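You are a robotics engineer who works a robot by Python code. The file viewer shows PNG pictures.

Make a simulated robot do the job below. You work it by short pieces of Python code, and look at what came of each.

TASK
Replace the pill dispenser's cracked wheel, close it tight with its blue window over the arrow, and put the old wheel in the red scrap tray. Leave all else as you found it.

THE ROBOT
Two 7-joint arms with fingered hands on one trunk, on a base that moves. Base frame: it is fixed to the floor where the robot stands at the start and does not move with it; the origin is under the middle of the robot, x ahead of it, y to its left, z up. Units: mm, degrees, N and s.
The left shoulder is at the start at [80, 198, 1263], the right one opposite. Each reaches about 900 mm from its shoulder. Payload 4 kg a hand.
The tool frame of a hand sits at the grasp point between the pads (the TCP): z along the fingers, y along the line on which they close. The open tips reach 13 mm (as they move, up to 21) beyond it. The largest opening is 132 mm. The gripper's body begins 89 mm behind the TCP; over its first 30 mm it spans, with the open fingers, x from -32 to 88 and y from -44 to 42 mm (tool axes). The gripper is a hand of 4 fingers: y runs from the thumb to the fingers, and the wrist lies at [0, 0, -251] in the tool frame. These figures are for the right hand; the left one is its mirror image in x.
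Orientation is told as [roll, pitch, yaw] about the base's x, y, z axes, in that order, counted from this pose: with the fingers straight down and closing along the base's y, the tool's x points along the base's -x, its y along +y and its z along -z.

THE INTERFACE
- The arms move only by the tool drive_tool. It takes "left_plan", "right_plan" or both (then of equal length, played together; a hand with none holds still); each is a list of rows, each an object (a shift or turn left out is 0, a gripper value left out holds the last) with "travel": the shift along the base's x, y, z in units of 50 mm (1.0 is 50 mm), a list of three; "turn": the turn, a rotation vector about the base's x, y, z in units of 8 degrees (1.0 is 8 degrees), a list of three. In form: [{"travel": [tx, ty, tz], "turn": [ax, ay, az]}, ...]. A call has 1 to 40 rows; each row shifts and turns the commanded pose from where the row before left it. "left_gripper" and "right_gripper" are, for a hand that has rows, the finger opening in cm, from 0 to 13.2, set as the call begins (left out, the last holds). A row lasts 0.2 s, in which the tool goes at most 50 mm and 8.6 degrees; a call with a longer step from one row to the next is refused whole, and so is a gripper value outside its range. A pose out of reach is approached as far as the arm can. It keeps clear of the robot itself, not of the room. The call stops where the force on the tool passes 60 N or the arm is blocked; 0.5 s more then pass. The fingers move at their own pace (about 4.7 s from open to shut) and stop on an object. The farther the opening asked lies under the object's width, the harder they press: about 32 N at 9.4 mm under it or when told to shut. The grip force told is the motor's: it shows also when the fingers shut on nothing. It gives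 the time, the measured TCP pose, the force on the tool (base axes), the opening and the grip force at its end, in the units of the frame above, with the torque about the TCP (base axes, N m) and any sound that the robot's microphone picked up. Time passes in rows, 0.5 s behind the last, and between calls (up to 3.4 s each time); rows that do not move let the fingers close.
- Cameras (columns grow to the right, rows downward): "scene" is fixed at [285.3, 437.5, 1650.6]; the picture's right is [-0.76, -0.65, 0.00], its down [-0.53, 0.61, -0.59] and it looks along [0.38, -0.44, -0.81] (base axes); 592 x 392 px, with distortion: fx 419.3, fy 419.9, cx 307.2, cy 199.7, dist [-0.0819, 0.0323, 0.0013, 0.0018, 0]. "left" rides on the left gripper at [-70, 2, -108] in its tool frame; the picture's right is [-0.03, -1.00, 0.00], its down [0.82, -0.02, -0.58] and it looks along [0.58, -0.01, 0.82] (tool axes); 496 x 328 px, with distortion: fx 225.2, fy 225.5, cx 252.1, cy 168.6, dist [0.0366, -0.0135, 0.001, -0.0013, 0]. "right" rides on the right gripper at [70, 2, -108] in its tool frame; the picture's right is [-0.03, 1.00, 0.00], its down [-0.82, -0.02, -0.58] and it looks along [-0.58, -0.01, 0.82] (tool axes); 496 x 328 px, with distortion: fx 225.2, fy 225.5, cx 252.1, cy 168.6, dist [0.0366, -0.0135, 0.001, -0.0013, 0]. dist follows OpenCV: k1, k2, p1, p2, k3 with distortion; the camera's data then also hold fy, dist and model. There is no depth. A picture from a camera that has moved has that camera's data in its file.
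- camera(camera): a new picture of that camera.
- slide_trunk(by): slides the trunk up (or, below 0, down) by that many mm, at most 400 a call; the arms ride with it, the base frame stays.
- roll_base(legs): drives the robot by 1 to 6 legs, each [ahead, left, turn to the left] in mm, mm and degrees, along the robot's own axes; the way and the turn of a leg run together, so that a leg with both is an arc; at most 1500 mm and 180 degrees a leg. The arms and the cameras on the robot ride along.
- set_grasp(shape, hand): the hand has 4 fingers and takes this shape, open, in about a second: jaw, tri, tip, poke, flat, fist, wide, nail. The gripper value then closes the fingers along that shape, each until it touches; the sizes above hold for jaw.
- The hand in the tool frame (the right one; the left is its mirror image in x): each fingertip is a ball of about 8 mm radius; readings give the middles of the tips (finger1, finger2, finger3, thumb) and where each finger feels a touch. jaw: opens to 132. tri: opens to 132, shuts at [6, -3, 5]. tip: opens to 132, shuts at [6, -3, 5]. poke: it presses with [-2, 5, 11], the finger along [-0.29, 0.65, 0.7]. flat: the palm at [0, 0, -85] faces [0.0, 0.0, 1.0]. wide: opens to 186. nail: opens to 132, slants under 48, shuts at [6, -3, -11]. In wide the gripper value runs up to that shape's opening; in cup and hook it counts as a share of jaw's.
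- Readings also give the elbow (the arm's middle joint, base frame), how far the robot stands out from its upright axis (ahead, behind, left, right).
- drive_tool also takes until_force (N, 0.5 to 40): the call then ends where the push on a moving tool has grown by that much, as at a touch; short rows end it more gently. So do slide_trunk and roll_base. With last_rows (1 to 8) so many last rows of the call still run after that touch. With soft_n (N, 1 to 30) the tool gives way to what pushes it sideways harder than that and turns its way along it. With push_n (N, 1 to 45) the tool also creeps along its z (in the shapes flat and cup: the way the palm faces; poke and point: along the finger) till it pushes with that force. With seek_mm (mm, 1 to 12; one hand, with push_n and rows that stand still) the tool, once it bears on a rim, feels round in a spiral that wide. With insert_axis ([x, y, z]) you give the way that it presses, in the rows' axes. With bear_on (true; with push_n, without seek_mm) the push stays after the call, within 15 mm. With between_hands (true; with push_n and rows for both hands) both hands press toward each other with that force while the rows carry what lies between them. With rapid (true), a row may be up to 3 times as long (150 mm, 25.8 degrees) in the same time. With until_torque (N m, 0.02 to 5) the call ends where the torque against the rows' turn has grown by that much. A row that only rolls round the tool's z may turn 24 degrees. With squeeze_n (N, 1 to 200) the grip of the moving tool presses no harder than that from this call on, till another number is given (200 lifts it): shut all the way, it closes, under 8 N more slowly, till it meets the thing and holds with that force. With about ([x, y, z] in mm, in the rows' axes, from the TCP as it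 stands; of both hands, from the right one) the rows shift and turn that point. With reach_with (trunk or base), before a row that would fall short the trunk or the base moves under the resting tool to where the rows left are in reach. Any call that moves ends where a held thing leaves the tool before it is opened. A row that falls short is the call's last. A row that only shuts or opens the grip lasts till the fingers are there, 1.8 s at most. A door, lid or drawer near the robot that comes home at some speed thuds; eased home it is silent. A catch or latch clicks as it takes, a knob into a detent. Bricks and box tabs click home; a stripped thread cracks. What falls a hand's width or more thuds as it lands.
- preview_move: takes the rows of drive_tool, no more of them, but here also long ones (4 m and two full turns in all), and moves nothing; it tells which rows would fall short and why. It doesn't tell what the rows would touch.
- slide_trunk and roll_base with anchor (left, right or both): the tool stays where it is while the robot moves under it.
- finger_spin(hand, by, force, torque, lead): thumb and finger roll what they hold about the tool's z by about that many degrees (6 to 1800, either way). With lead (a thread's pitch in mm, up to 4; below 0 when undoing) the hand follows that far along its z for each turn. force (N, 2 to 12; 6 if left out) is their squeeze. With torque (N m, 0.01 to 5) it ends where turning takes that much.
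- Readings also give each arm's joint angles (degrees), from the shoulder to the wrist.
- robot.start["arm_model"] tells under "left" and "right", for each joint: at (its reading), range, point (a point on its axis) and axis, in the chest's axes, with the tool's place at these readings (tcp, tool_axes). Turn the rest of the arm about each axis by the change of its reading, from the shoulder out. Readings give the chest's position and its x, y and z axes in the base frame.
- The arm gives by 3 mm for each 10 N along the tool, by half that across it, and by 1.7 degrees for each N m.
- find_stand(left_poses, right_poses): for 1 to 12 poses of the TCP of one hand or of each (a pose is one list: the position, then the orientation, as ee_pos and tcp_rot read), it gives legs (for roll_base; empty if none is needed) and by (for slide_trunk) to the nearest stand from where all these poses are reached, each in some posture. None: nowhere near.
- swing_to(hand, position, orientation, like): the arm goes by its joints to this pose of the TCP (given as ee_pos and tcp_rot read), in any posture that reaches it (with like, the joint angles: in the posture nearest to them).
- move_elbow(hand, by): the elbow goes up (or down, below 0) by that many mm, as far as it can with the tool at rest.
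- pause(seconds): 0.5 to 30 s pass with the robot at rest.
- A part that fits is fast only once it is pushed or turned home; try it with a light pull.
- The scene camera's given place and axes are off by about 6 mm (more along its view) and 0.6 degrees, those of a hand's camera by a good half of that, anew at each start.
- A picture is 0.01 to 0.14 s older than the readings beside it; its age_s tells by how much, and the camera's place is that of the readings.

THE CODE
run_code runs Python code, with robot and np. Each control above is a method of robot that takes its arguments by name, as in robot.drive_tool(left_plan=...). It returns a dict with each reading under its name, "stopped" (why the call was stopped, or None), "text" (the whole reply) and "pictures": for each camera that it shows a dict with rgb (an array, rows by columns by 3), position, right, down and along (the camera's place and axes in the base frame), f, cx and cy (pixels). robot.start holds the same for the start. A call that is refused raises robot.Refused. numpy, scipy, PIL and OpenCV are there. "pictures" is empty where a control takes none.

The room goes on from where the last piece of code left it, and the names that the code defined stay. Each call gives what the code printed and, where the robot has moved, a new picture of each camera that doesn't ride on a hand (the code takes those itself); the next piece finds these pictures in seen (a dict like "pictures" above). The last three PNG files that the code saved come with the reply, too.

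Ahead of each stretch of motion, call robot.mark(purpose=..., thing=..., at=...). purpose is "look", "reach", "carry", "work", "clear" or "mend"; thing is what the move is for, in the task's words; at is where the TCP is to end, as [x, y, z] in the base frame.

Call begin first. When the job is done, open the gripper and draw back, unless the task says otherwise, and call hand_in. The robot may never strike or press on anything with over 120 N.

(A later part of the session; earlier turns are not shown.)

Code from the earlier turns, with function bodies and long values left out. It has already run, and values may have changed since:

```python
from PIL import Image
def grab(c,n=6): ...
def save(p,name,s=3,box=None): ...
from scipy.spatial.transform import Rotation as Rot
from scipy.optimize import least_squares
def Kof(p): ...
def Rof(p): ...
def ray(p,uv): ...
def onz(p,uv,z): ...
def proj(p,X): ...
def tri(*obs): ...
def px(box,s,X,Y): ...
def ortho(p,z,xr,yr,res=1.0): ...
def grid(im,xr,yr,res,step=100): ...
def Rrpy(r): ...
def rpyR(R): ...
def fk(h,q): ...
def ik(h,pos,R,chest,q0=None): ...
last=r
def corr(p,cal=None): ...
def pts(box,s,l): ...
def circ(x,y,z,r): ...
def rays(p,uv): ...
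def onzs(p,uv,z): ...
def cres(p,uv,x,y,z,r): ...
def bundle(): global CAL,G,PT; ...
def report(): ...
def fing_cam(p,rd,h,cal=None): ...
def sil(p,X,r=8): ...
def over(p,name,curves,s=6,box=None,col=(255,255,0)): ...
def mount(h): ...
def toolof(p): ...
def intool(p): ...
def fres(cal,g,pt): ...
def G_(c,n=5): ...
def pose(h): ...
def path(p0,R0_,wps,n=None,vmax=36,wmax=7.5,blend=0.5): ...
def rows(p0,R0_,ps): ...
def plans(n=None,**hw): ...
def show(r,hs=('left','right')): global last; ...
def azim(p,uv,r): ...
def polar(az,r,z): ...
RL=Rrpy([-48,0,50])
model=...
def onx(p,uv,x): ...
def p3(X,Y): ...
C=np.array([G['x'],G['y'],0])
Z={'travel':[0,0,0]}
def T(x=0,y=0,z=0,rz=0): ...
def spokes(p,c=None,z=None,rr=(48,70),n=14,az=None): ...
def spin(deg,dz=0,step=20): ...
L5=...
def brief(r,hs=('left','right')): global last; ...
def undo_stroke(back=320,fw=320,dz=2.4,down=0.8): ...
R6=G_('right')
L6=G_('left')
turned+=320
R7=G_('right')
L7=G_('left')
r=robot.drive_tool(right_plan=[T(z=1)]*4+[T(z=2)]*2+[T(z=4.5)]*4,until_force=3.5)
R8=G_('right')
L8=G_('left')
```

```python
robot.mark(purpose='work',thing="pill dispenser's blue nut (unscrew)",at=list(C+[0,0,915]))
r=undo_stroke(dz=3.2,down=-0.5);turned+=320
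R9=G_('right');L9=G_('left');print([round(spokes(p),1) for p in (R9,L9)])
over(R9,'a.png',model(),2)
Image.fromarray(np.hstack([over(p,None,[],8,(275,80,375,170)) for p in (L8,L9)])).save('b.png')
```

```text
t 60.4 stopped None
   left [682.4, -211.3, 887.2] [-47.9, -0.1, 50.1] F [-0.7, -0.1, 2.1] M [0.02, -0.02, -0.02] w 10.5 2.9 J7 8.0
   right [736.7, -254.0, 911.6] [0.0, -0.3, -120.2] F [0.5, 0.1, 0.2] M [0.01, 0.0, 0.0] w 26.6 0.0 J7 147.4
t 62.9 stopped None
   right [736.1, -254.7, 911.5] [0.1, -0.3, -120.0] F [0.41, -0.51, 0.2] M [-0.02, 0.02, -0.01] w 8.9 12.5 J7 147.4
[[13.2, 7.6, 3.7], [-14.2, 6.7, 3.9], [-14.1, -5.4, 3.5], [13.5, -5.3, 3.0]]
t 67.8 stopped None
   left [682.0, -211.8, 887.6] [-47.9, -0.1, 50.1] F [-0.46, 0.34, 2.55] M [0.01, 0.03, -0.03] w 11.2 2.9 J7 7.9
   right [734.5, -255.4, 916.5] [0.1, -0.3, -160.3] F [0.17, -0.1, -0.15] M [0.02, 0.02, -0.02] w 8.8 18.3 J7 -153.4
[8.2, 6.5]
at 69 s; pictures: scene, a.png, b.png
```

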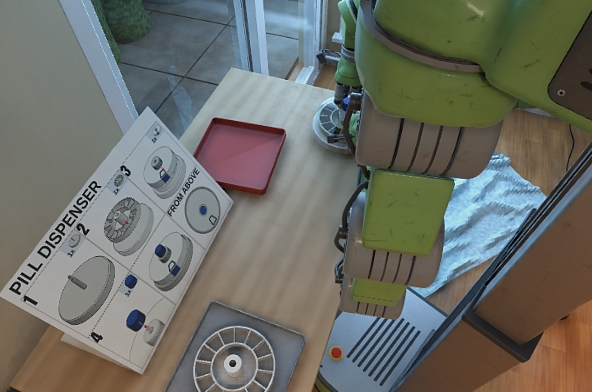

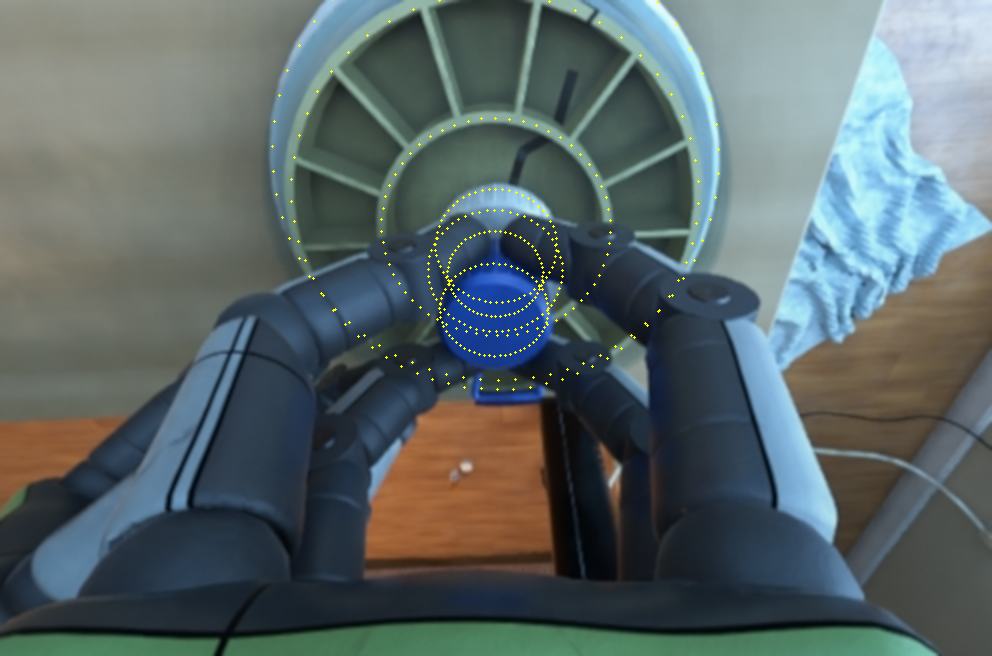

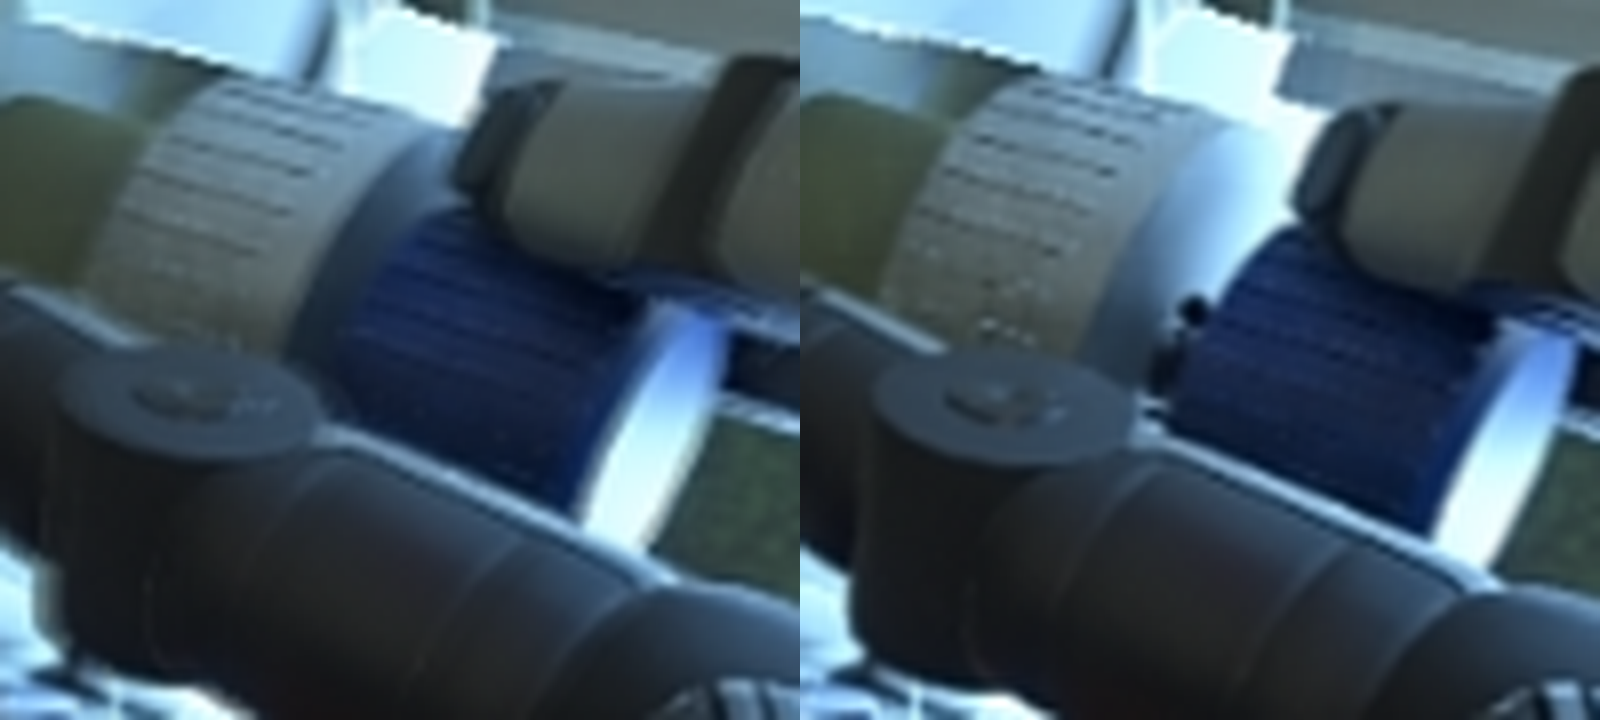

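```python
robot.mark(purpose='carry',thing="pill dispenser's blue nut",at=list(polar(225,200,945)))
r=robot.drive_tool(right_plan=[T(z=2)]+[T(z=4.5)]*4,until_force=3.5);brief(r)
R10=G_('right');L10=G_('left',1)
over(L10,'b.png',[],8,(265,70,425,180))
pl=plans(left=[(polar(140,100,930),Rrpy([-36,0,45]),6),(C+[0,0,928],Rrpy([0,0,21]),10)],right=[(polar(240,150,950),Rrpy([0,0,140])),(polar(225,200,945),Rrpy([0,0,65]))])
print(len(pl['left_plan']),robot.preview_move(**pl)['text'])
```

```text
t 70.3 stopped None
   left [683.4, -210.7, 888.3] [-48.0, 0.0, 50.1] F [0.5, 0.8, 4.2] M [0.03, 0.02, 0.01] w 10.8 2.9 J7 7.8
   right [736.2, -252.5, 934.3] [0.1, -0.3, -160.3] F [0.1, 0.0, -0.5] M [-0.03, -0.02, -0.05] w 8.8 18.1 J7 -155.3
21 every row is in reach
left fingertips at the last pose, as now bent (base frame): [[753.0, -245.0, 924.0], [718.0, -256.0, 925.0], [724.0, -269.0, 923.0], [758.0, -258.0, 923.0]]
right fingertips at the last pose, as now bent (base frame): [[577.0, -409.0, 941.0], [594.0, -377.0, 941.0], [609.0, -383.0, 940.0], [593.0, -417.0, 942.0]]
at 71 s; pictures: scene, b.png
```

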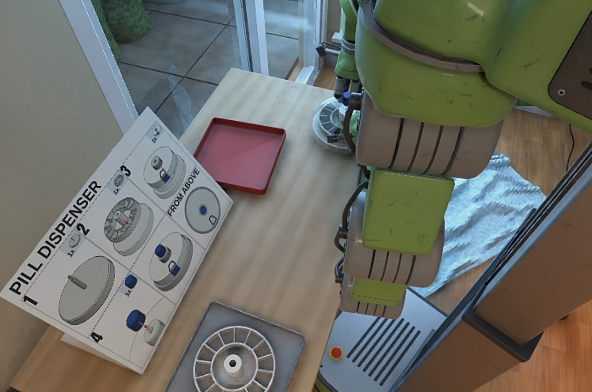

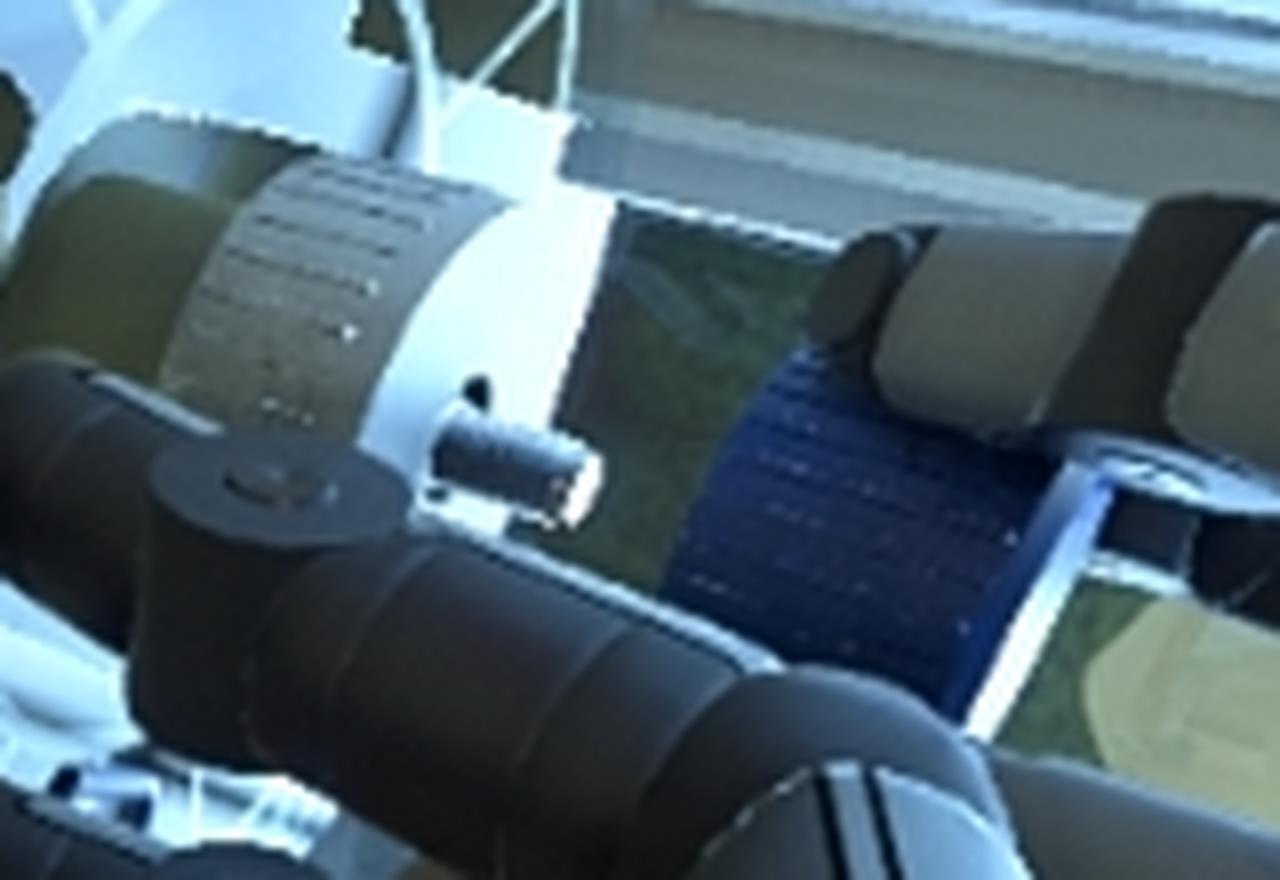

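```python
def pose(h):
    t,R=toolof(G_(h,1));R2_=Rrpy(last[h+'_tcp_rot'])
    return (t+np.array(last[h+'_ee_pos']))/2,Rot.from_matrix([R,R2_]).mean().as_matrix()
def snap(h,n=4):
    p=G_(h,n);t,R=pose(h);tc,Rc=mount(h);p['position']=t+R@tc;p['right'],p['down'],p['along']=(R@Rc).T;return p
pl=plans(left=[(polar(140,73,906),RL,14),(polar(140,95,930),Rrpy([-33,0,44]),6),(C+[0,0,928],Rrpy([0,0,21]),10)],right=[(polar(240,150,950),Rrpy([0,0,140])),(polar(225,200,945),Rrpy([0,0,65]))])
robot.mark(purpose='reach',thing="pill dispenser's lid",at=list(C+[0,0,888]))
r=robot.drive_tool(**pl,left_gripper=4.8);brief(r)
R11=snap('right');L11=snap('left')
over(R11,'a.png',model(('wo','wi','kt','kb')),3);over(L11,'b.png',model(('wo','wi','kt','kb')),3)
```

```text
t 78.4 stopped None
   left [736.5, -255.5, 925.9] [0.2, -0.1, 21.0] F [0.2, -0.5, 0.5] M [-0.03, 0.01, 0.0] w 48.6 0.0 J7 -62.7
   right [595.6, -397.3, 945.3] [0.3, -0.1, 65.4] F [1.3, -0.1, -0.5] M [0.01, 0.0, 0.02] w 8.8 17.6 J7 -74.4
at 78 s; pictures: scene, a.png, b.png
```

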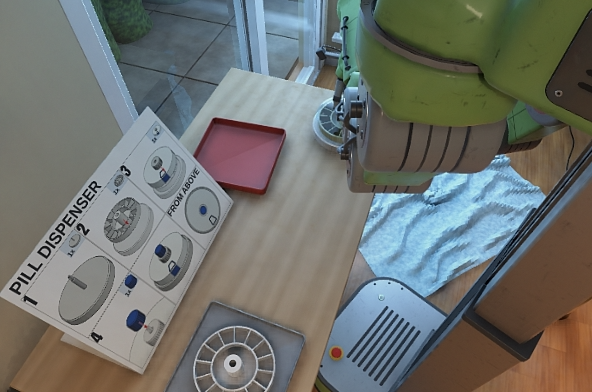

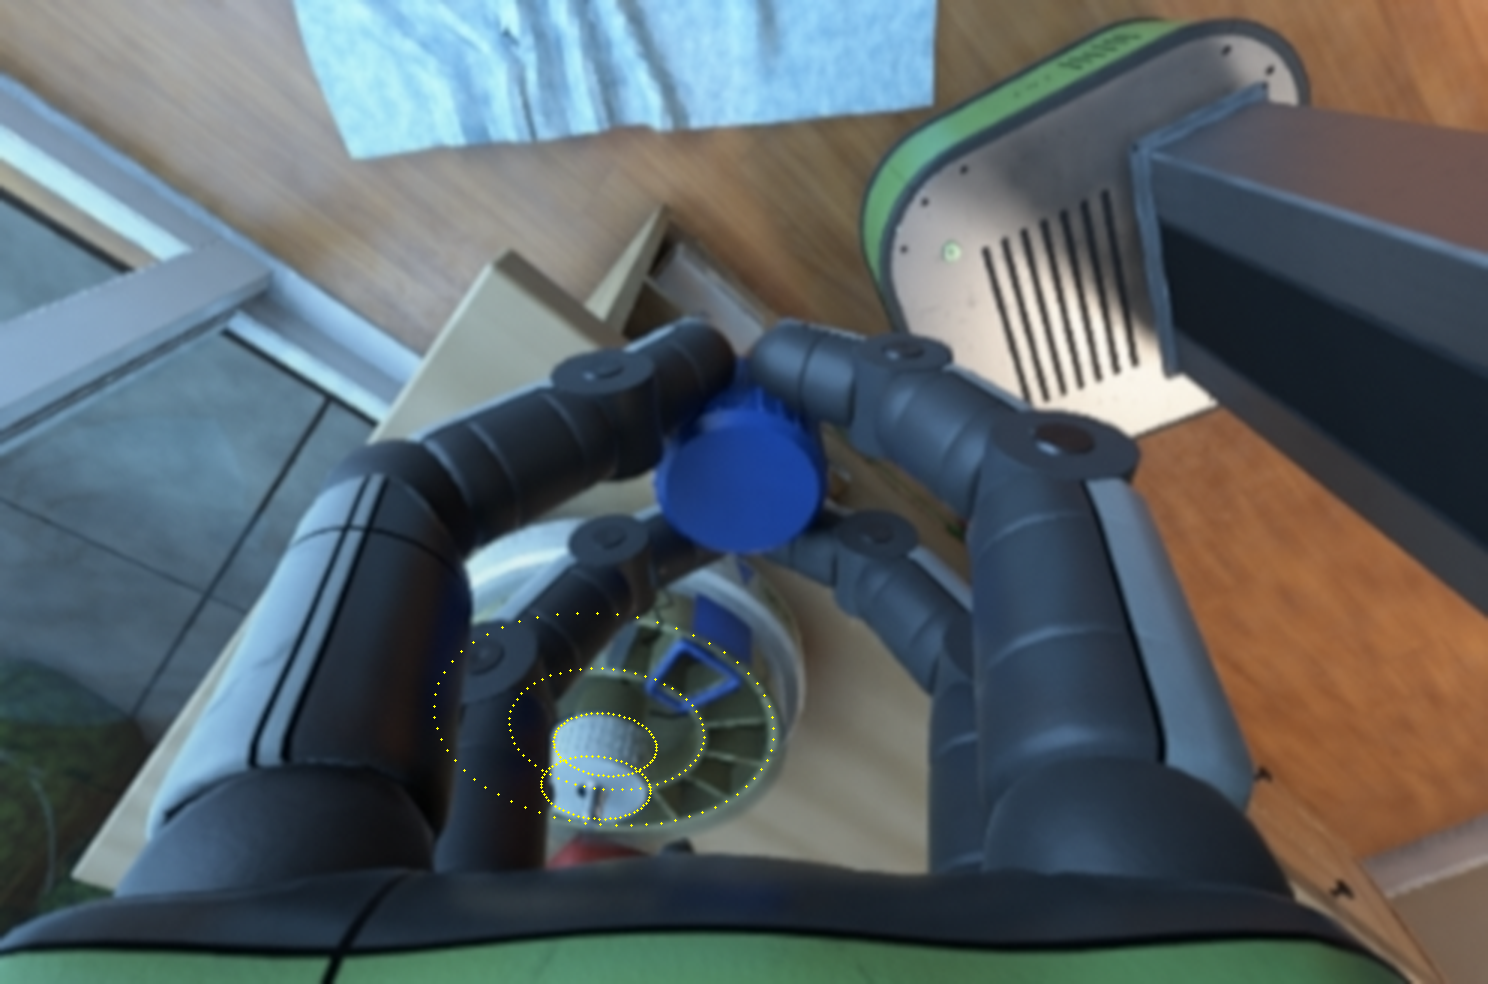

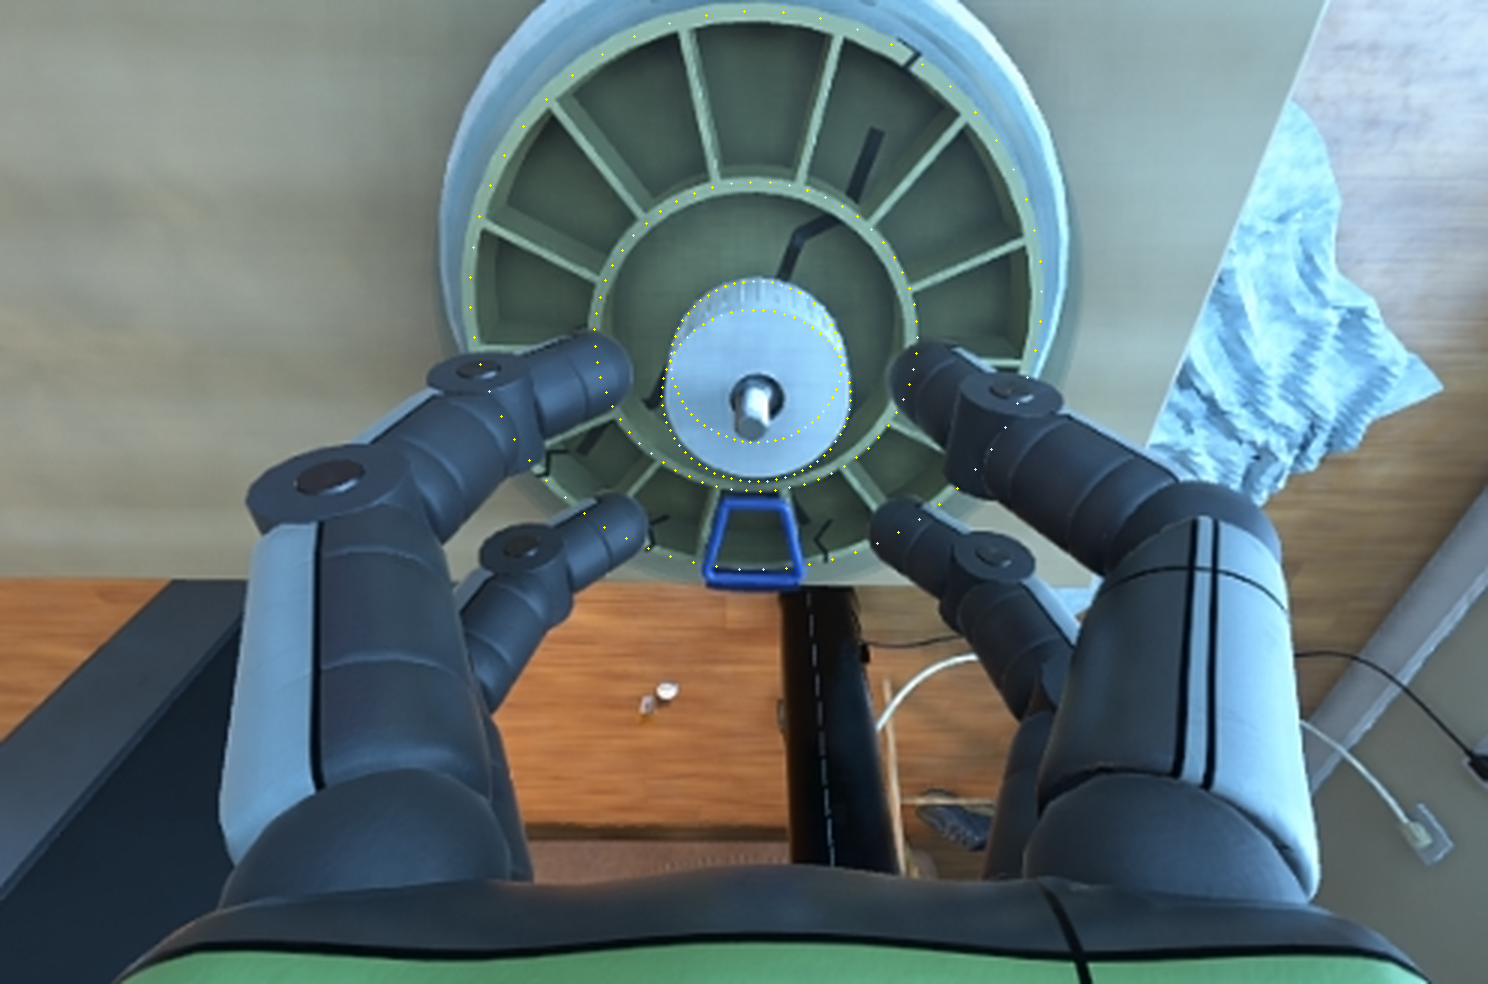

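```python
def go(h,wps,n=None,tail=0,**kw):
    pl=plans(n=n,**{h:wps})
    pv=robot.preview_move(**pl)['text']
    if 'every row is in reach' not in pv: print(pv);raise RuntimeError('short')
    pl[h+'_plan']+=[Z]*tail
    r=robot.drive_tool(**pl,**kw);brief(r,[h]);return r
C=np.array([737.0,-255.5,0]);Y21=Rrpy([0,0,21])
r=go('left',[(C+[0,0,889],Y21,14)])
r=robot.drive_tool(left_plan=[Z],left_gripper=0,squeeze_n=16);brief(r,['left']);print(r['left_fingertips'],r.get('left_touch'))
R12=snap('right');L12=snap('left')
over(R12,'a.png',[],8,(150,160,300,300));over(L12,'b.png',model(('wo','wi','kt','kb')),3)
```

```text
t 79.9 stopped None
   left [737.1, -254.0, 889.0] [-0.3, 0.1, 21.1] F [-0.3, 0.3, -0.3] M [0.0, 0.0, -0.01] w 48.6 0.0 J7 -58.1
t 81.5 stopped None
   left [737.2, -253.9, 888.7] [-0.3, 0.2, 21.1] F [0.13, 0.05, -0.14] M [-0.03, -0.03, -0.01] w 23.9 10.9 J7 -58.0
[[-17.9, 19.0, 4.2], [17.6, 19.1, 5.4], [17.5, -19.3, 4.8], [-18.8, -19.2, 4.1]] [[-15.0, 15.5, 5.3], [15.1, 14.1, 5.5], [14.0, -14.4, 5.0], [-14.6, -15.4, 4.3]]
at 82 s; pictures: scene, a.png, b.png
```

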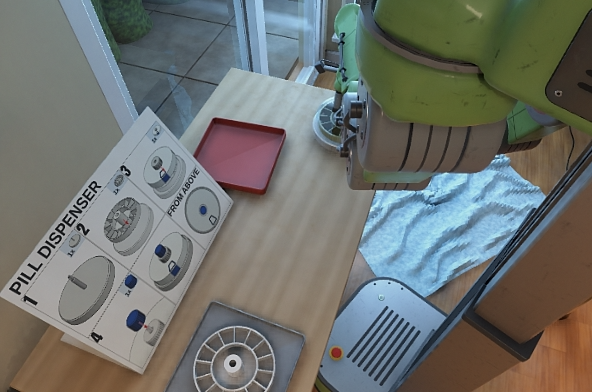

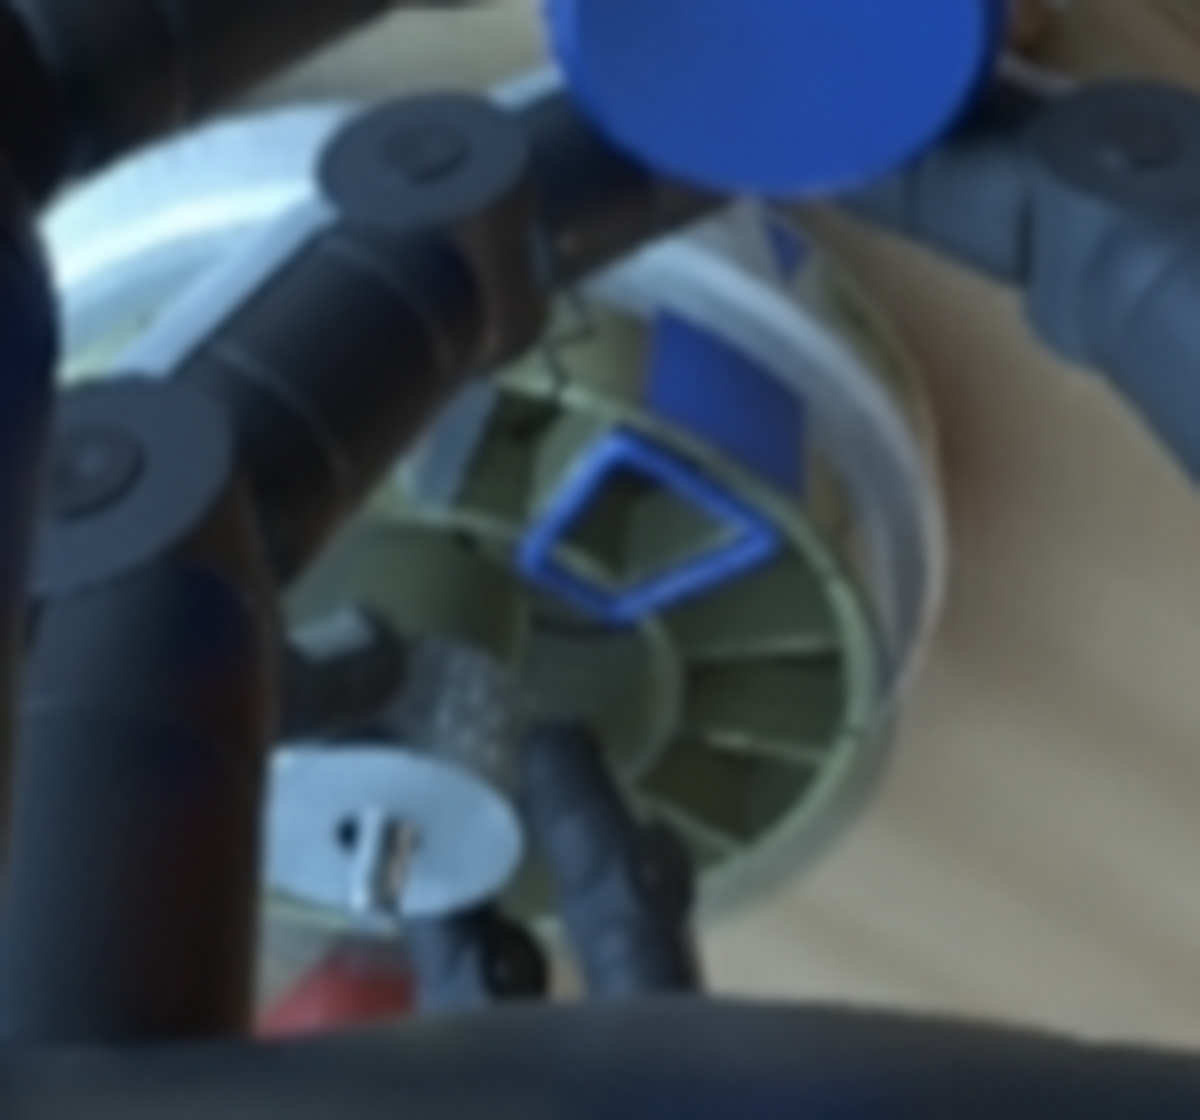

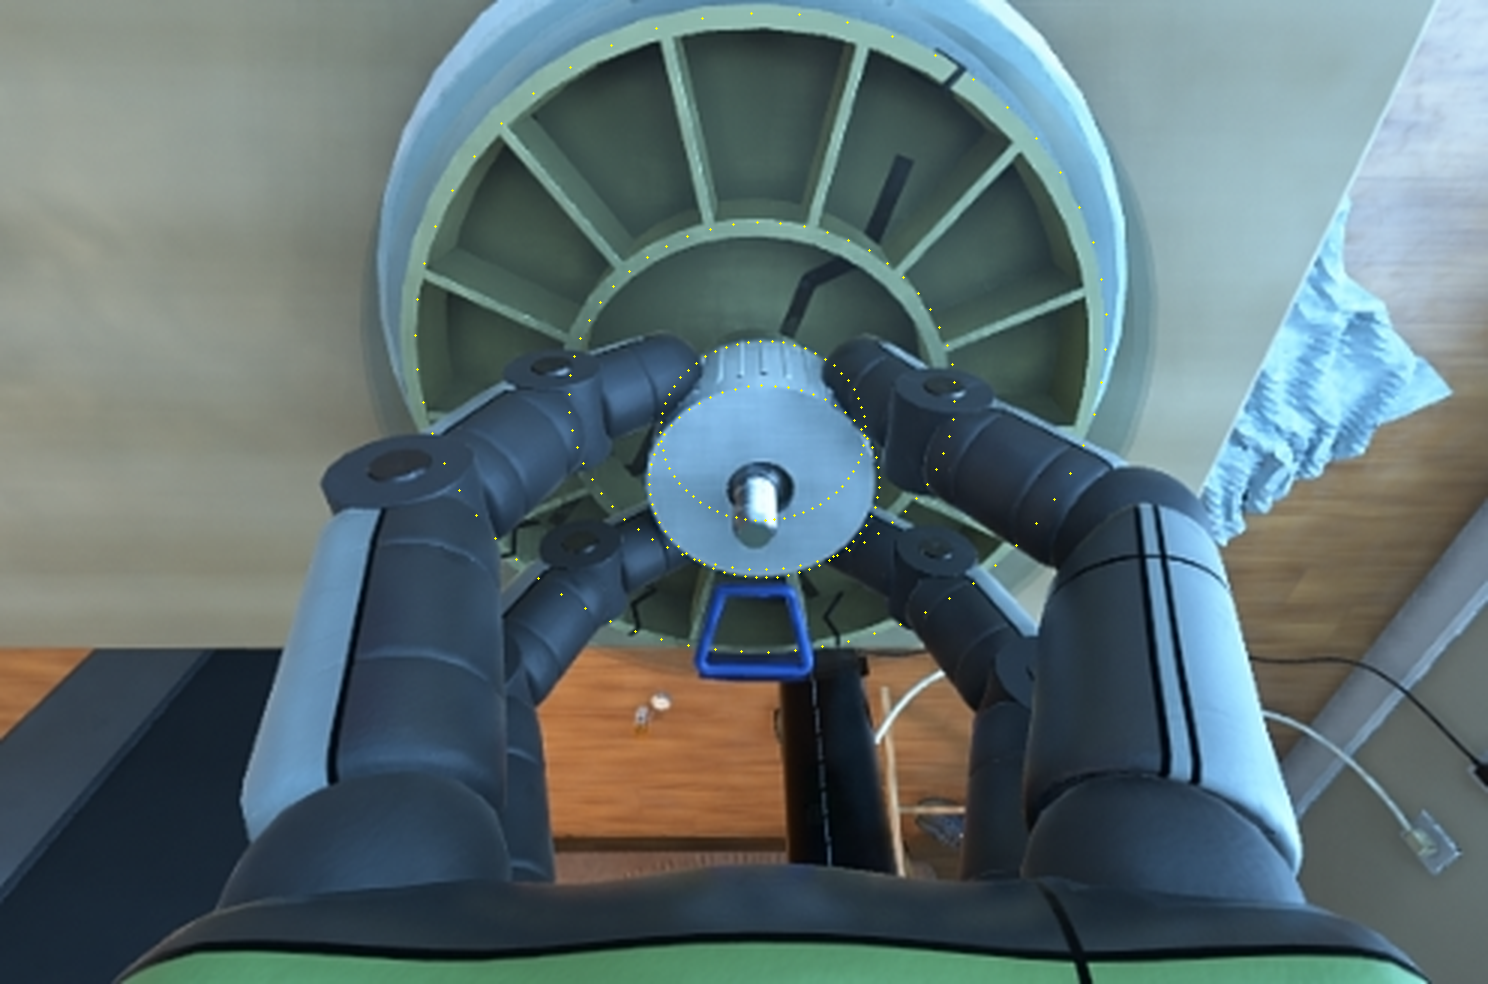

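```python
LIDPOSE=pose('left');print(LIDPOSE[0])
robot.mark(purpose='carry',thing="pill dispenser's lid",at=[640,-40,868])
r=robot.drive_tool(left_plan=[T(z=2)]+[T(z=4.8)]*16,until_force=7);brief(r,['left'])
R13=snap('right');L13=snap('left')
over(R13,'a.png',[],8,(150,160,320,300));over(L13,'b.png',model(('wo','wi')),3)
```

```text
[ 736.95 -254.61  889.02]
t 85.4 stopped None
   left [737.0, -253.8, 969.1] [-0.4, 0.2, 21.1] F [0.1, 0.3, -1.2] M [-0.02, -0.01, -0.03] w 23.7 16.2 J7 -69.1
at 85 s; pictures: scene, a.png, b.png
```

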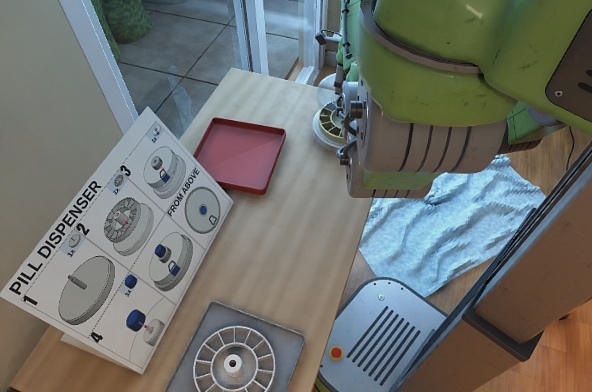

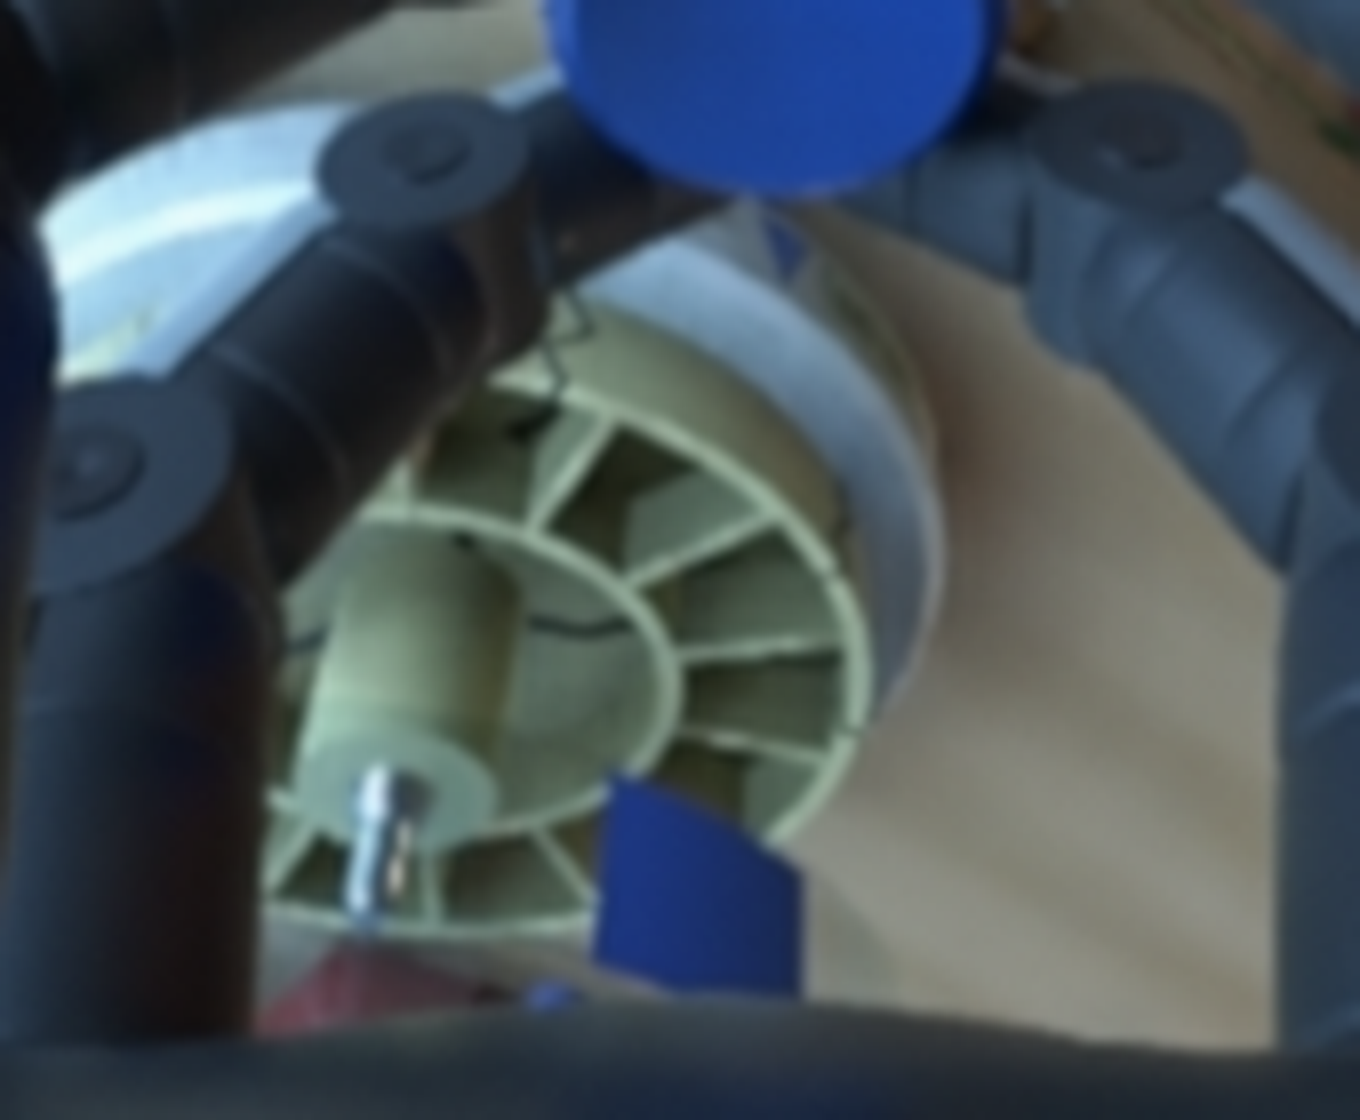

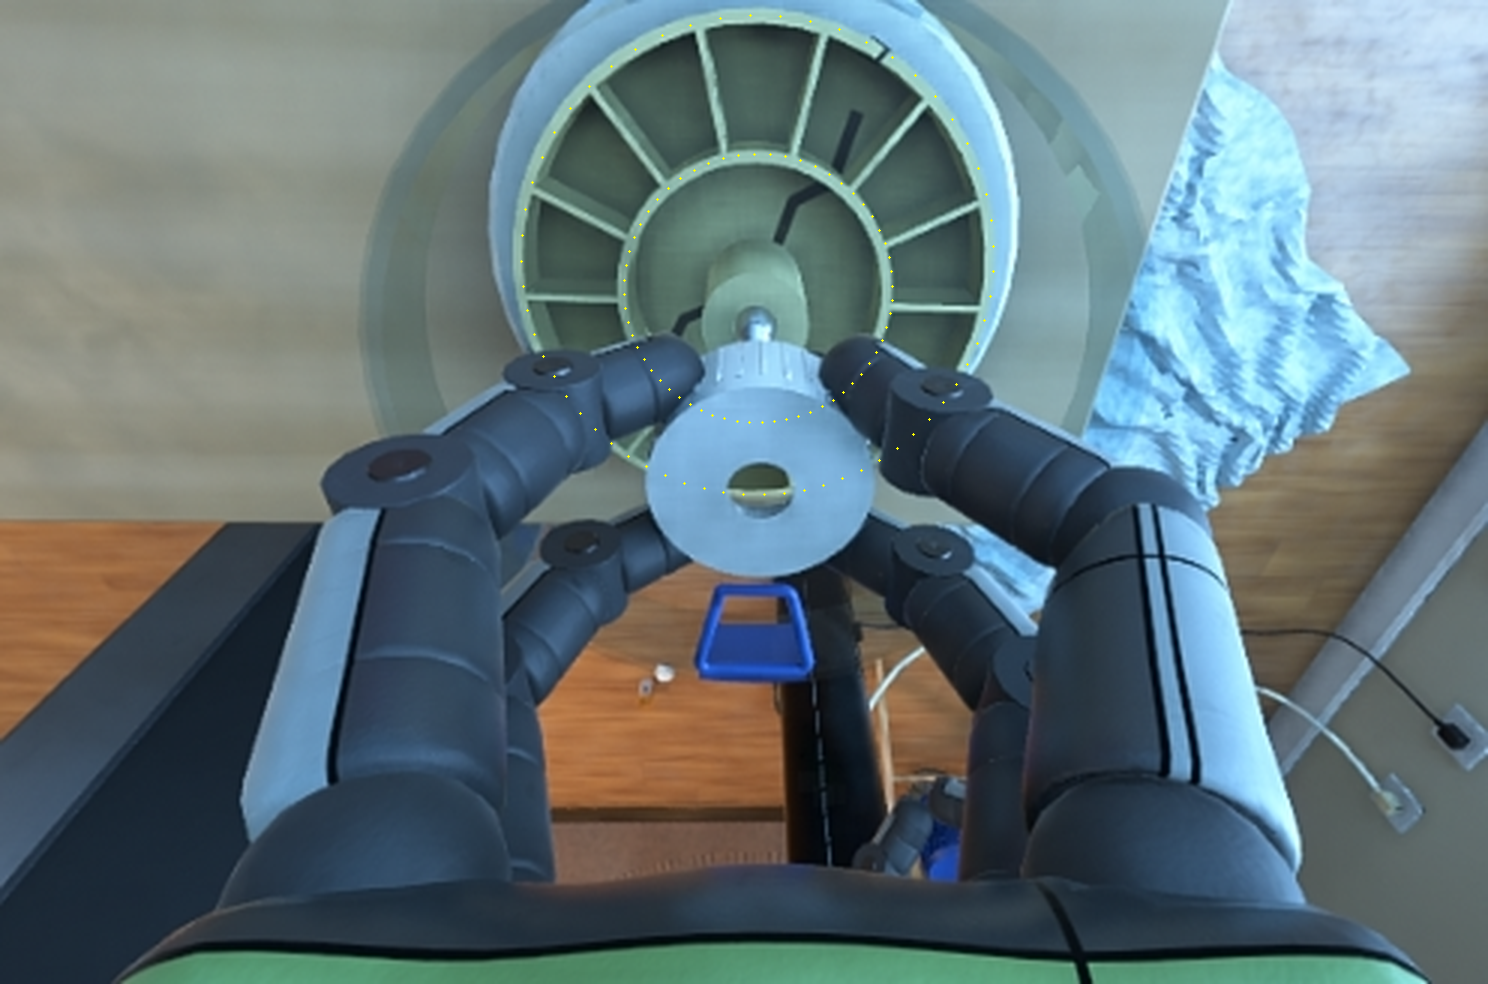

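```python
LP=np.array([640.,-40,0])
r=go('left',[(LP+[6,-14,958],Y21),(LP+[0,0,878],Y21,28)])
r=robot.drive_tool(left_plan=[T(z=-2.5)]*9,until_force=3);brief(r,['left'])
R14=snap('right');L14=snap('left')
over(R14,'a.png',[],8,(150,160,320,300));over(L14,'b.png',[],2)
```

```text
t 88.3 stopped None
   left [640.7, -38.8, 879.9] [0.3, 0.2, 21.2] F [0.2, -0.3, -1.8] M [-0.03, 0.01, 0.01] w 23.6 15.8 J7 -80.2
t 90.7 stopped stopped in row 9 (left hand): the force on the tool changed by as much as was asked; the commanded pose now lies on the row's line, as far along as the tool got
   stopped in row 9 (left hand): the force on the tool changed by as much as was asked; the commanded pose now lies on the row's line, as far along as the tool got
   left [640.5, -40.1, 860.4] [0.3, 0.1, 21.1] F [0.3, 0.6, 0.6] M [-0.03, -0.05, 0.0] w 23.7 16.0 J7 -77.2
at 91 s; pictures: scene, a.png, b.png
```

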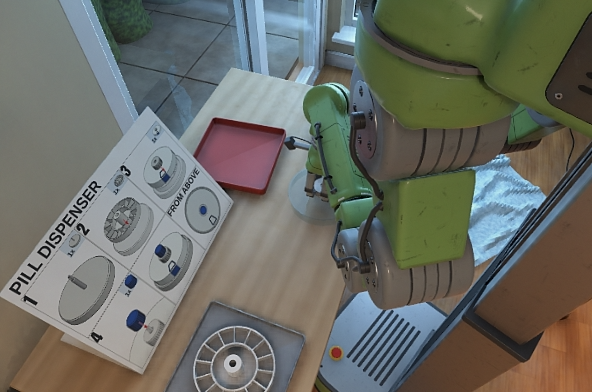

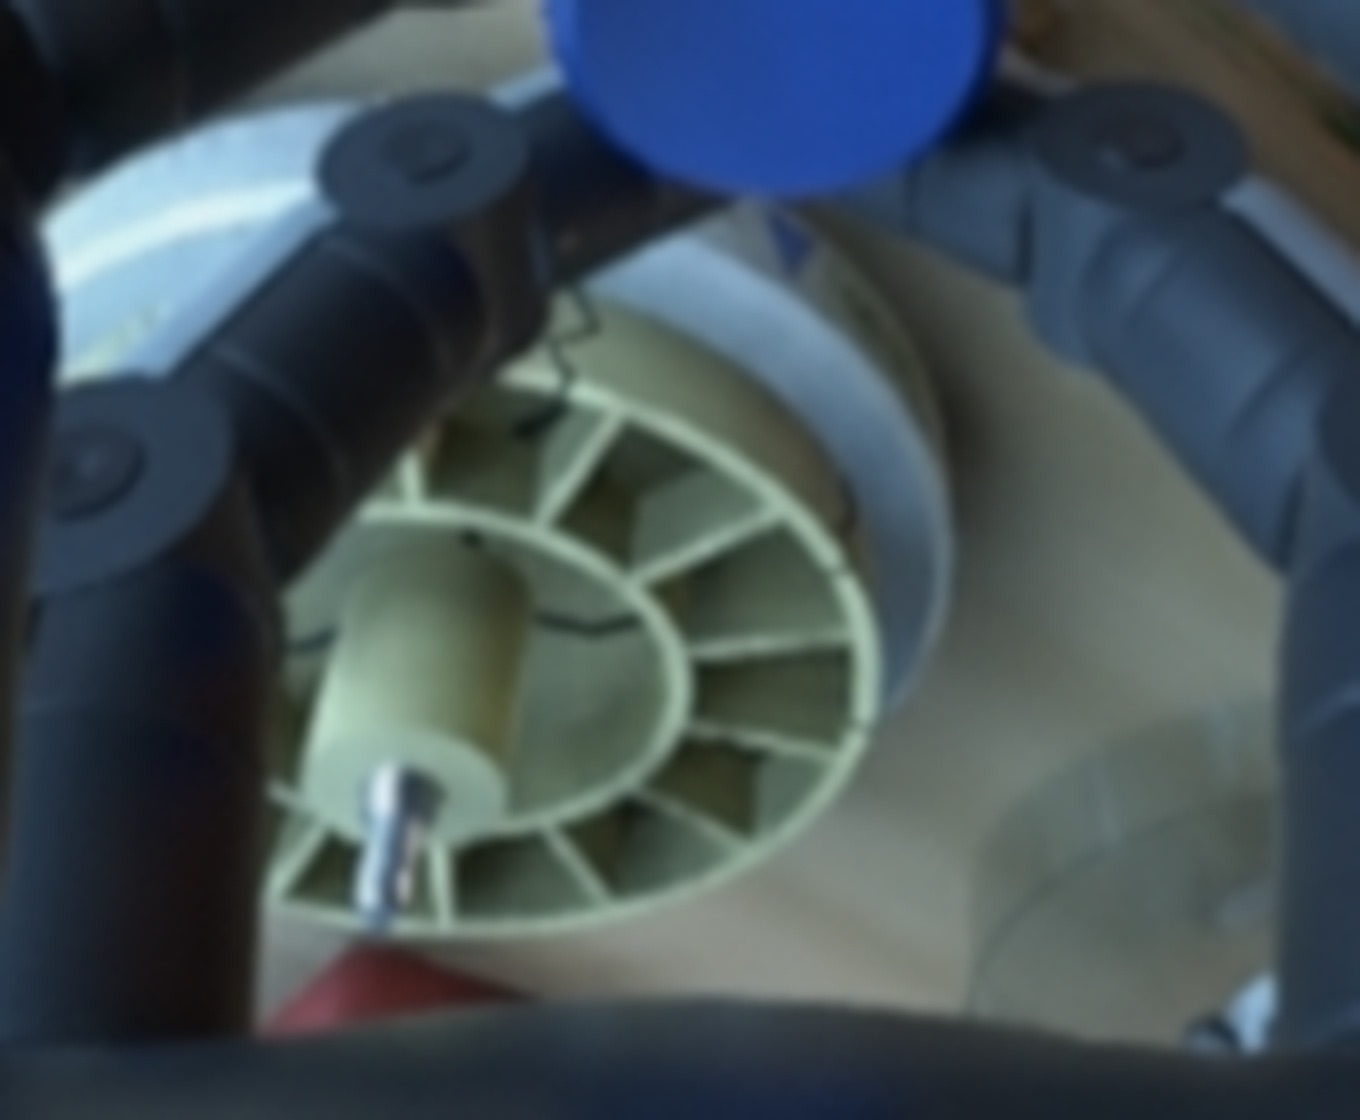

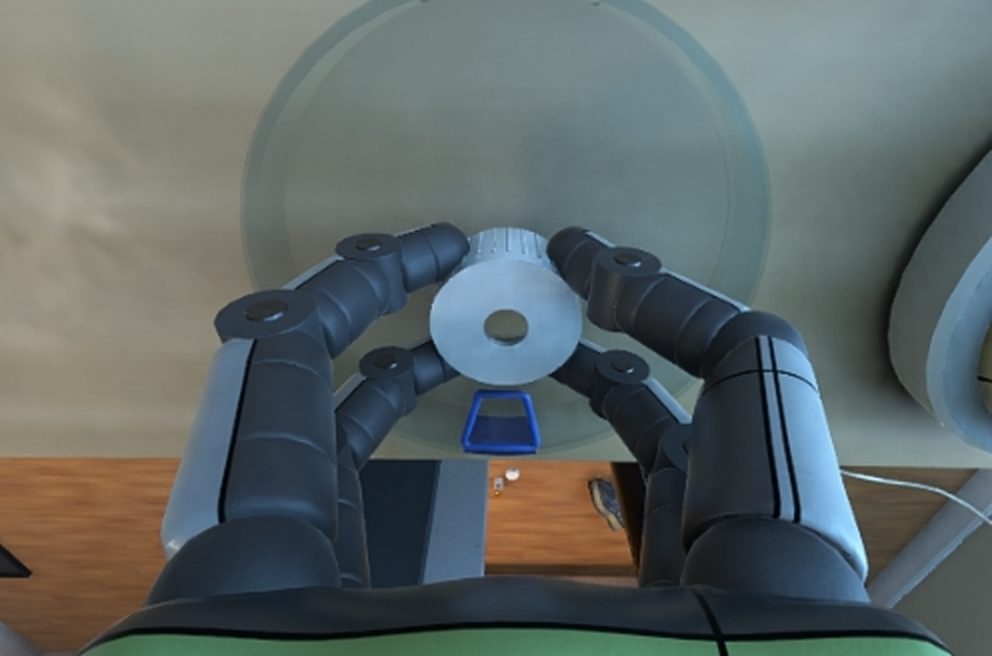

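```python
LIDREST=pose('left');print(LIDREST[0])
def fitc(obs,x0,free):
    x0=np.array(x0,float)
    def f(v):
        x=x0.copy();x[free]=v
        return np.concatenate([cres(corr(p),uv,*x) for p,uv in obs])
    s_=least_squares(f,x0[free]);x0[free]=s_.x;return x0,np.sqrt(np.mean(s_.fun**2))
k=((150,160),8)
hub,e=fitc([(R13,pts(*k,[(297,785),(330,738),(390,728),(460,748),(497,800),(460,842)])),(R14,pts(*k,[(304,785),(340,738),(400,728),(470,748),(506,800),(470,842)]))],[C[0],C[1],885,17],[2,3]);print(hub,e)
print('stud top',tri((R12,px(*k,378,915)),(L12,p3(754,531)),(L10,px((265,70),8,582,490))))
robot.mark(purpose='clear',thing="pill dispenser's lid",at=[640,-40,895])
r=robot.drive_tool(left_plan=[Z],left_gripper=4.2);brief(r,['left'])
L15=snap('left')
robot.mark(purpose='reach',thing="cracked wheel",at=list(C+[0,0,881]))
r=go('left',[(LP+[0,0,897],Y21,22),(LP+[25,-55,930],Y21),(C+[0,0,930],Y21)])
L16=snap('left');over(L16,'b.png',model(('wo','wi'))+[circ(*hub)],3)
```

```text
[640.85 -40.48 859.92]
[ 737.   -255.5   886.94   15.92] 0.5694678007756667
stud top (array([ 737.39, -255.45,  904.21]), [array([1.2, 0.8]), array([ 3.3, -1.1]), array([-0.4, -0.1])])
t 92.1 stopped None
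   left [639.8, -40.4, 859.5] [0.3, 0.1, 21.1] F [0.22, 0.21, 0.9] M [-0.02, -0.01, 0.01] w 43.5 0.0 J7 -77.1
t 94.8 stopped None
   left [736.1, -254.0, 929.5] [0.0, 0.0, 21.1] F [0.2, -0.4, -0.2] M [0.03, 0.0, -0.01] w 42.6 0.1 J7 -63.3
at 95 s; pictures: scene, b.png
```

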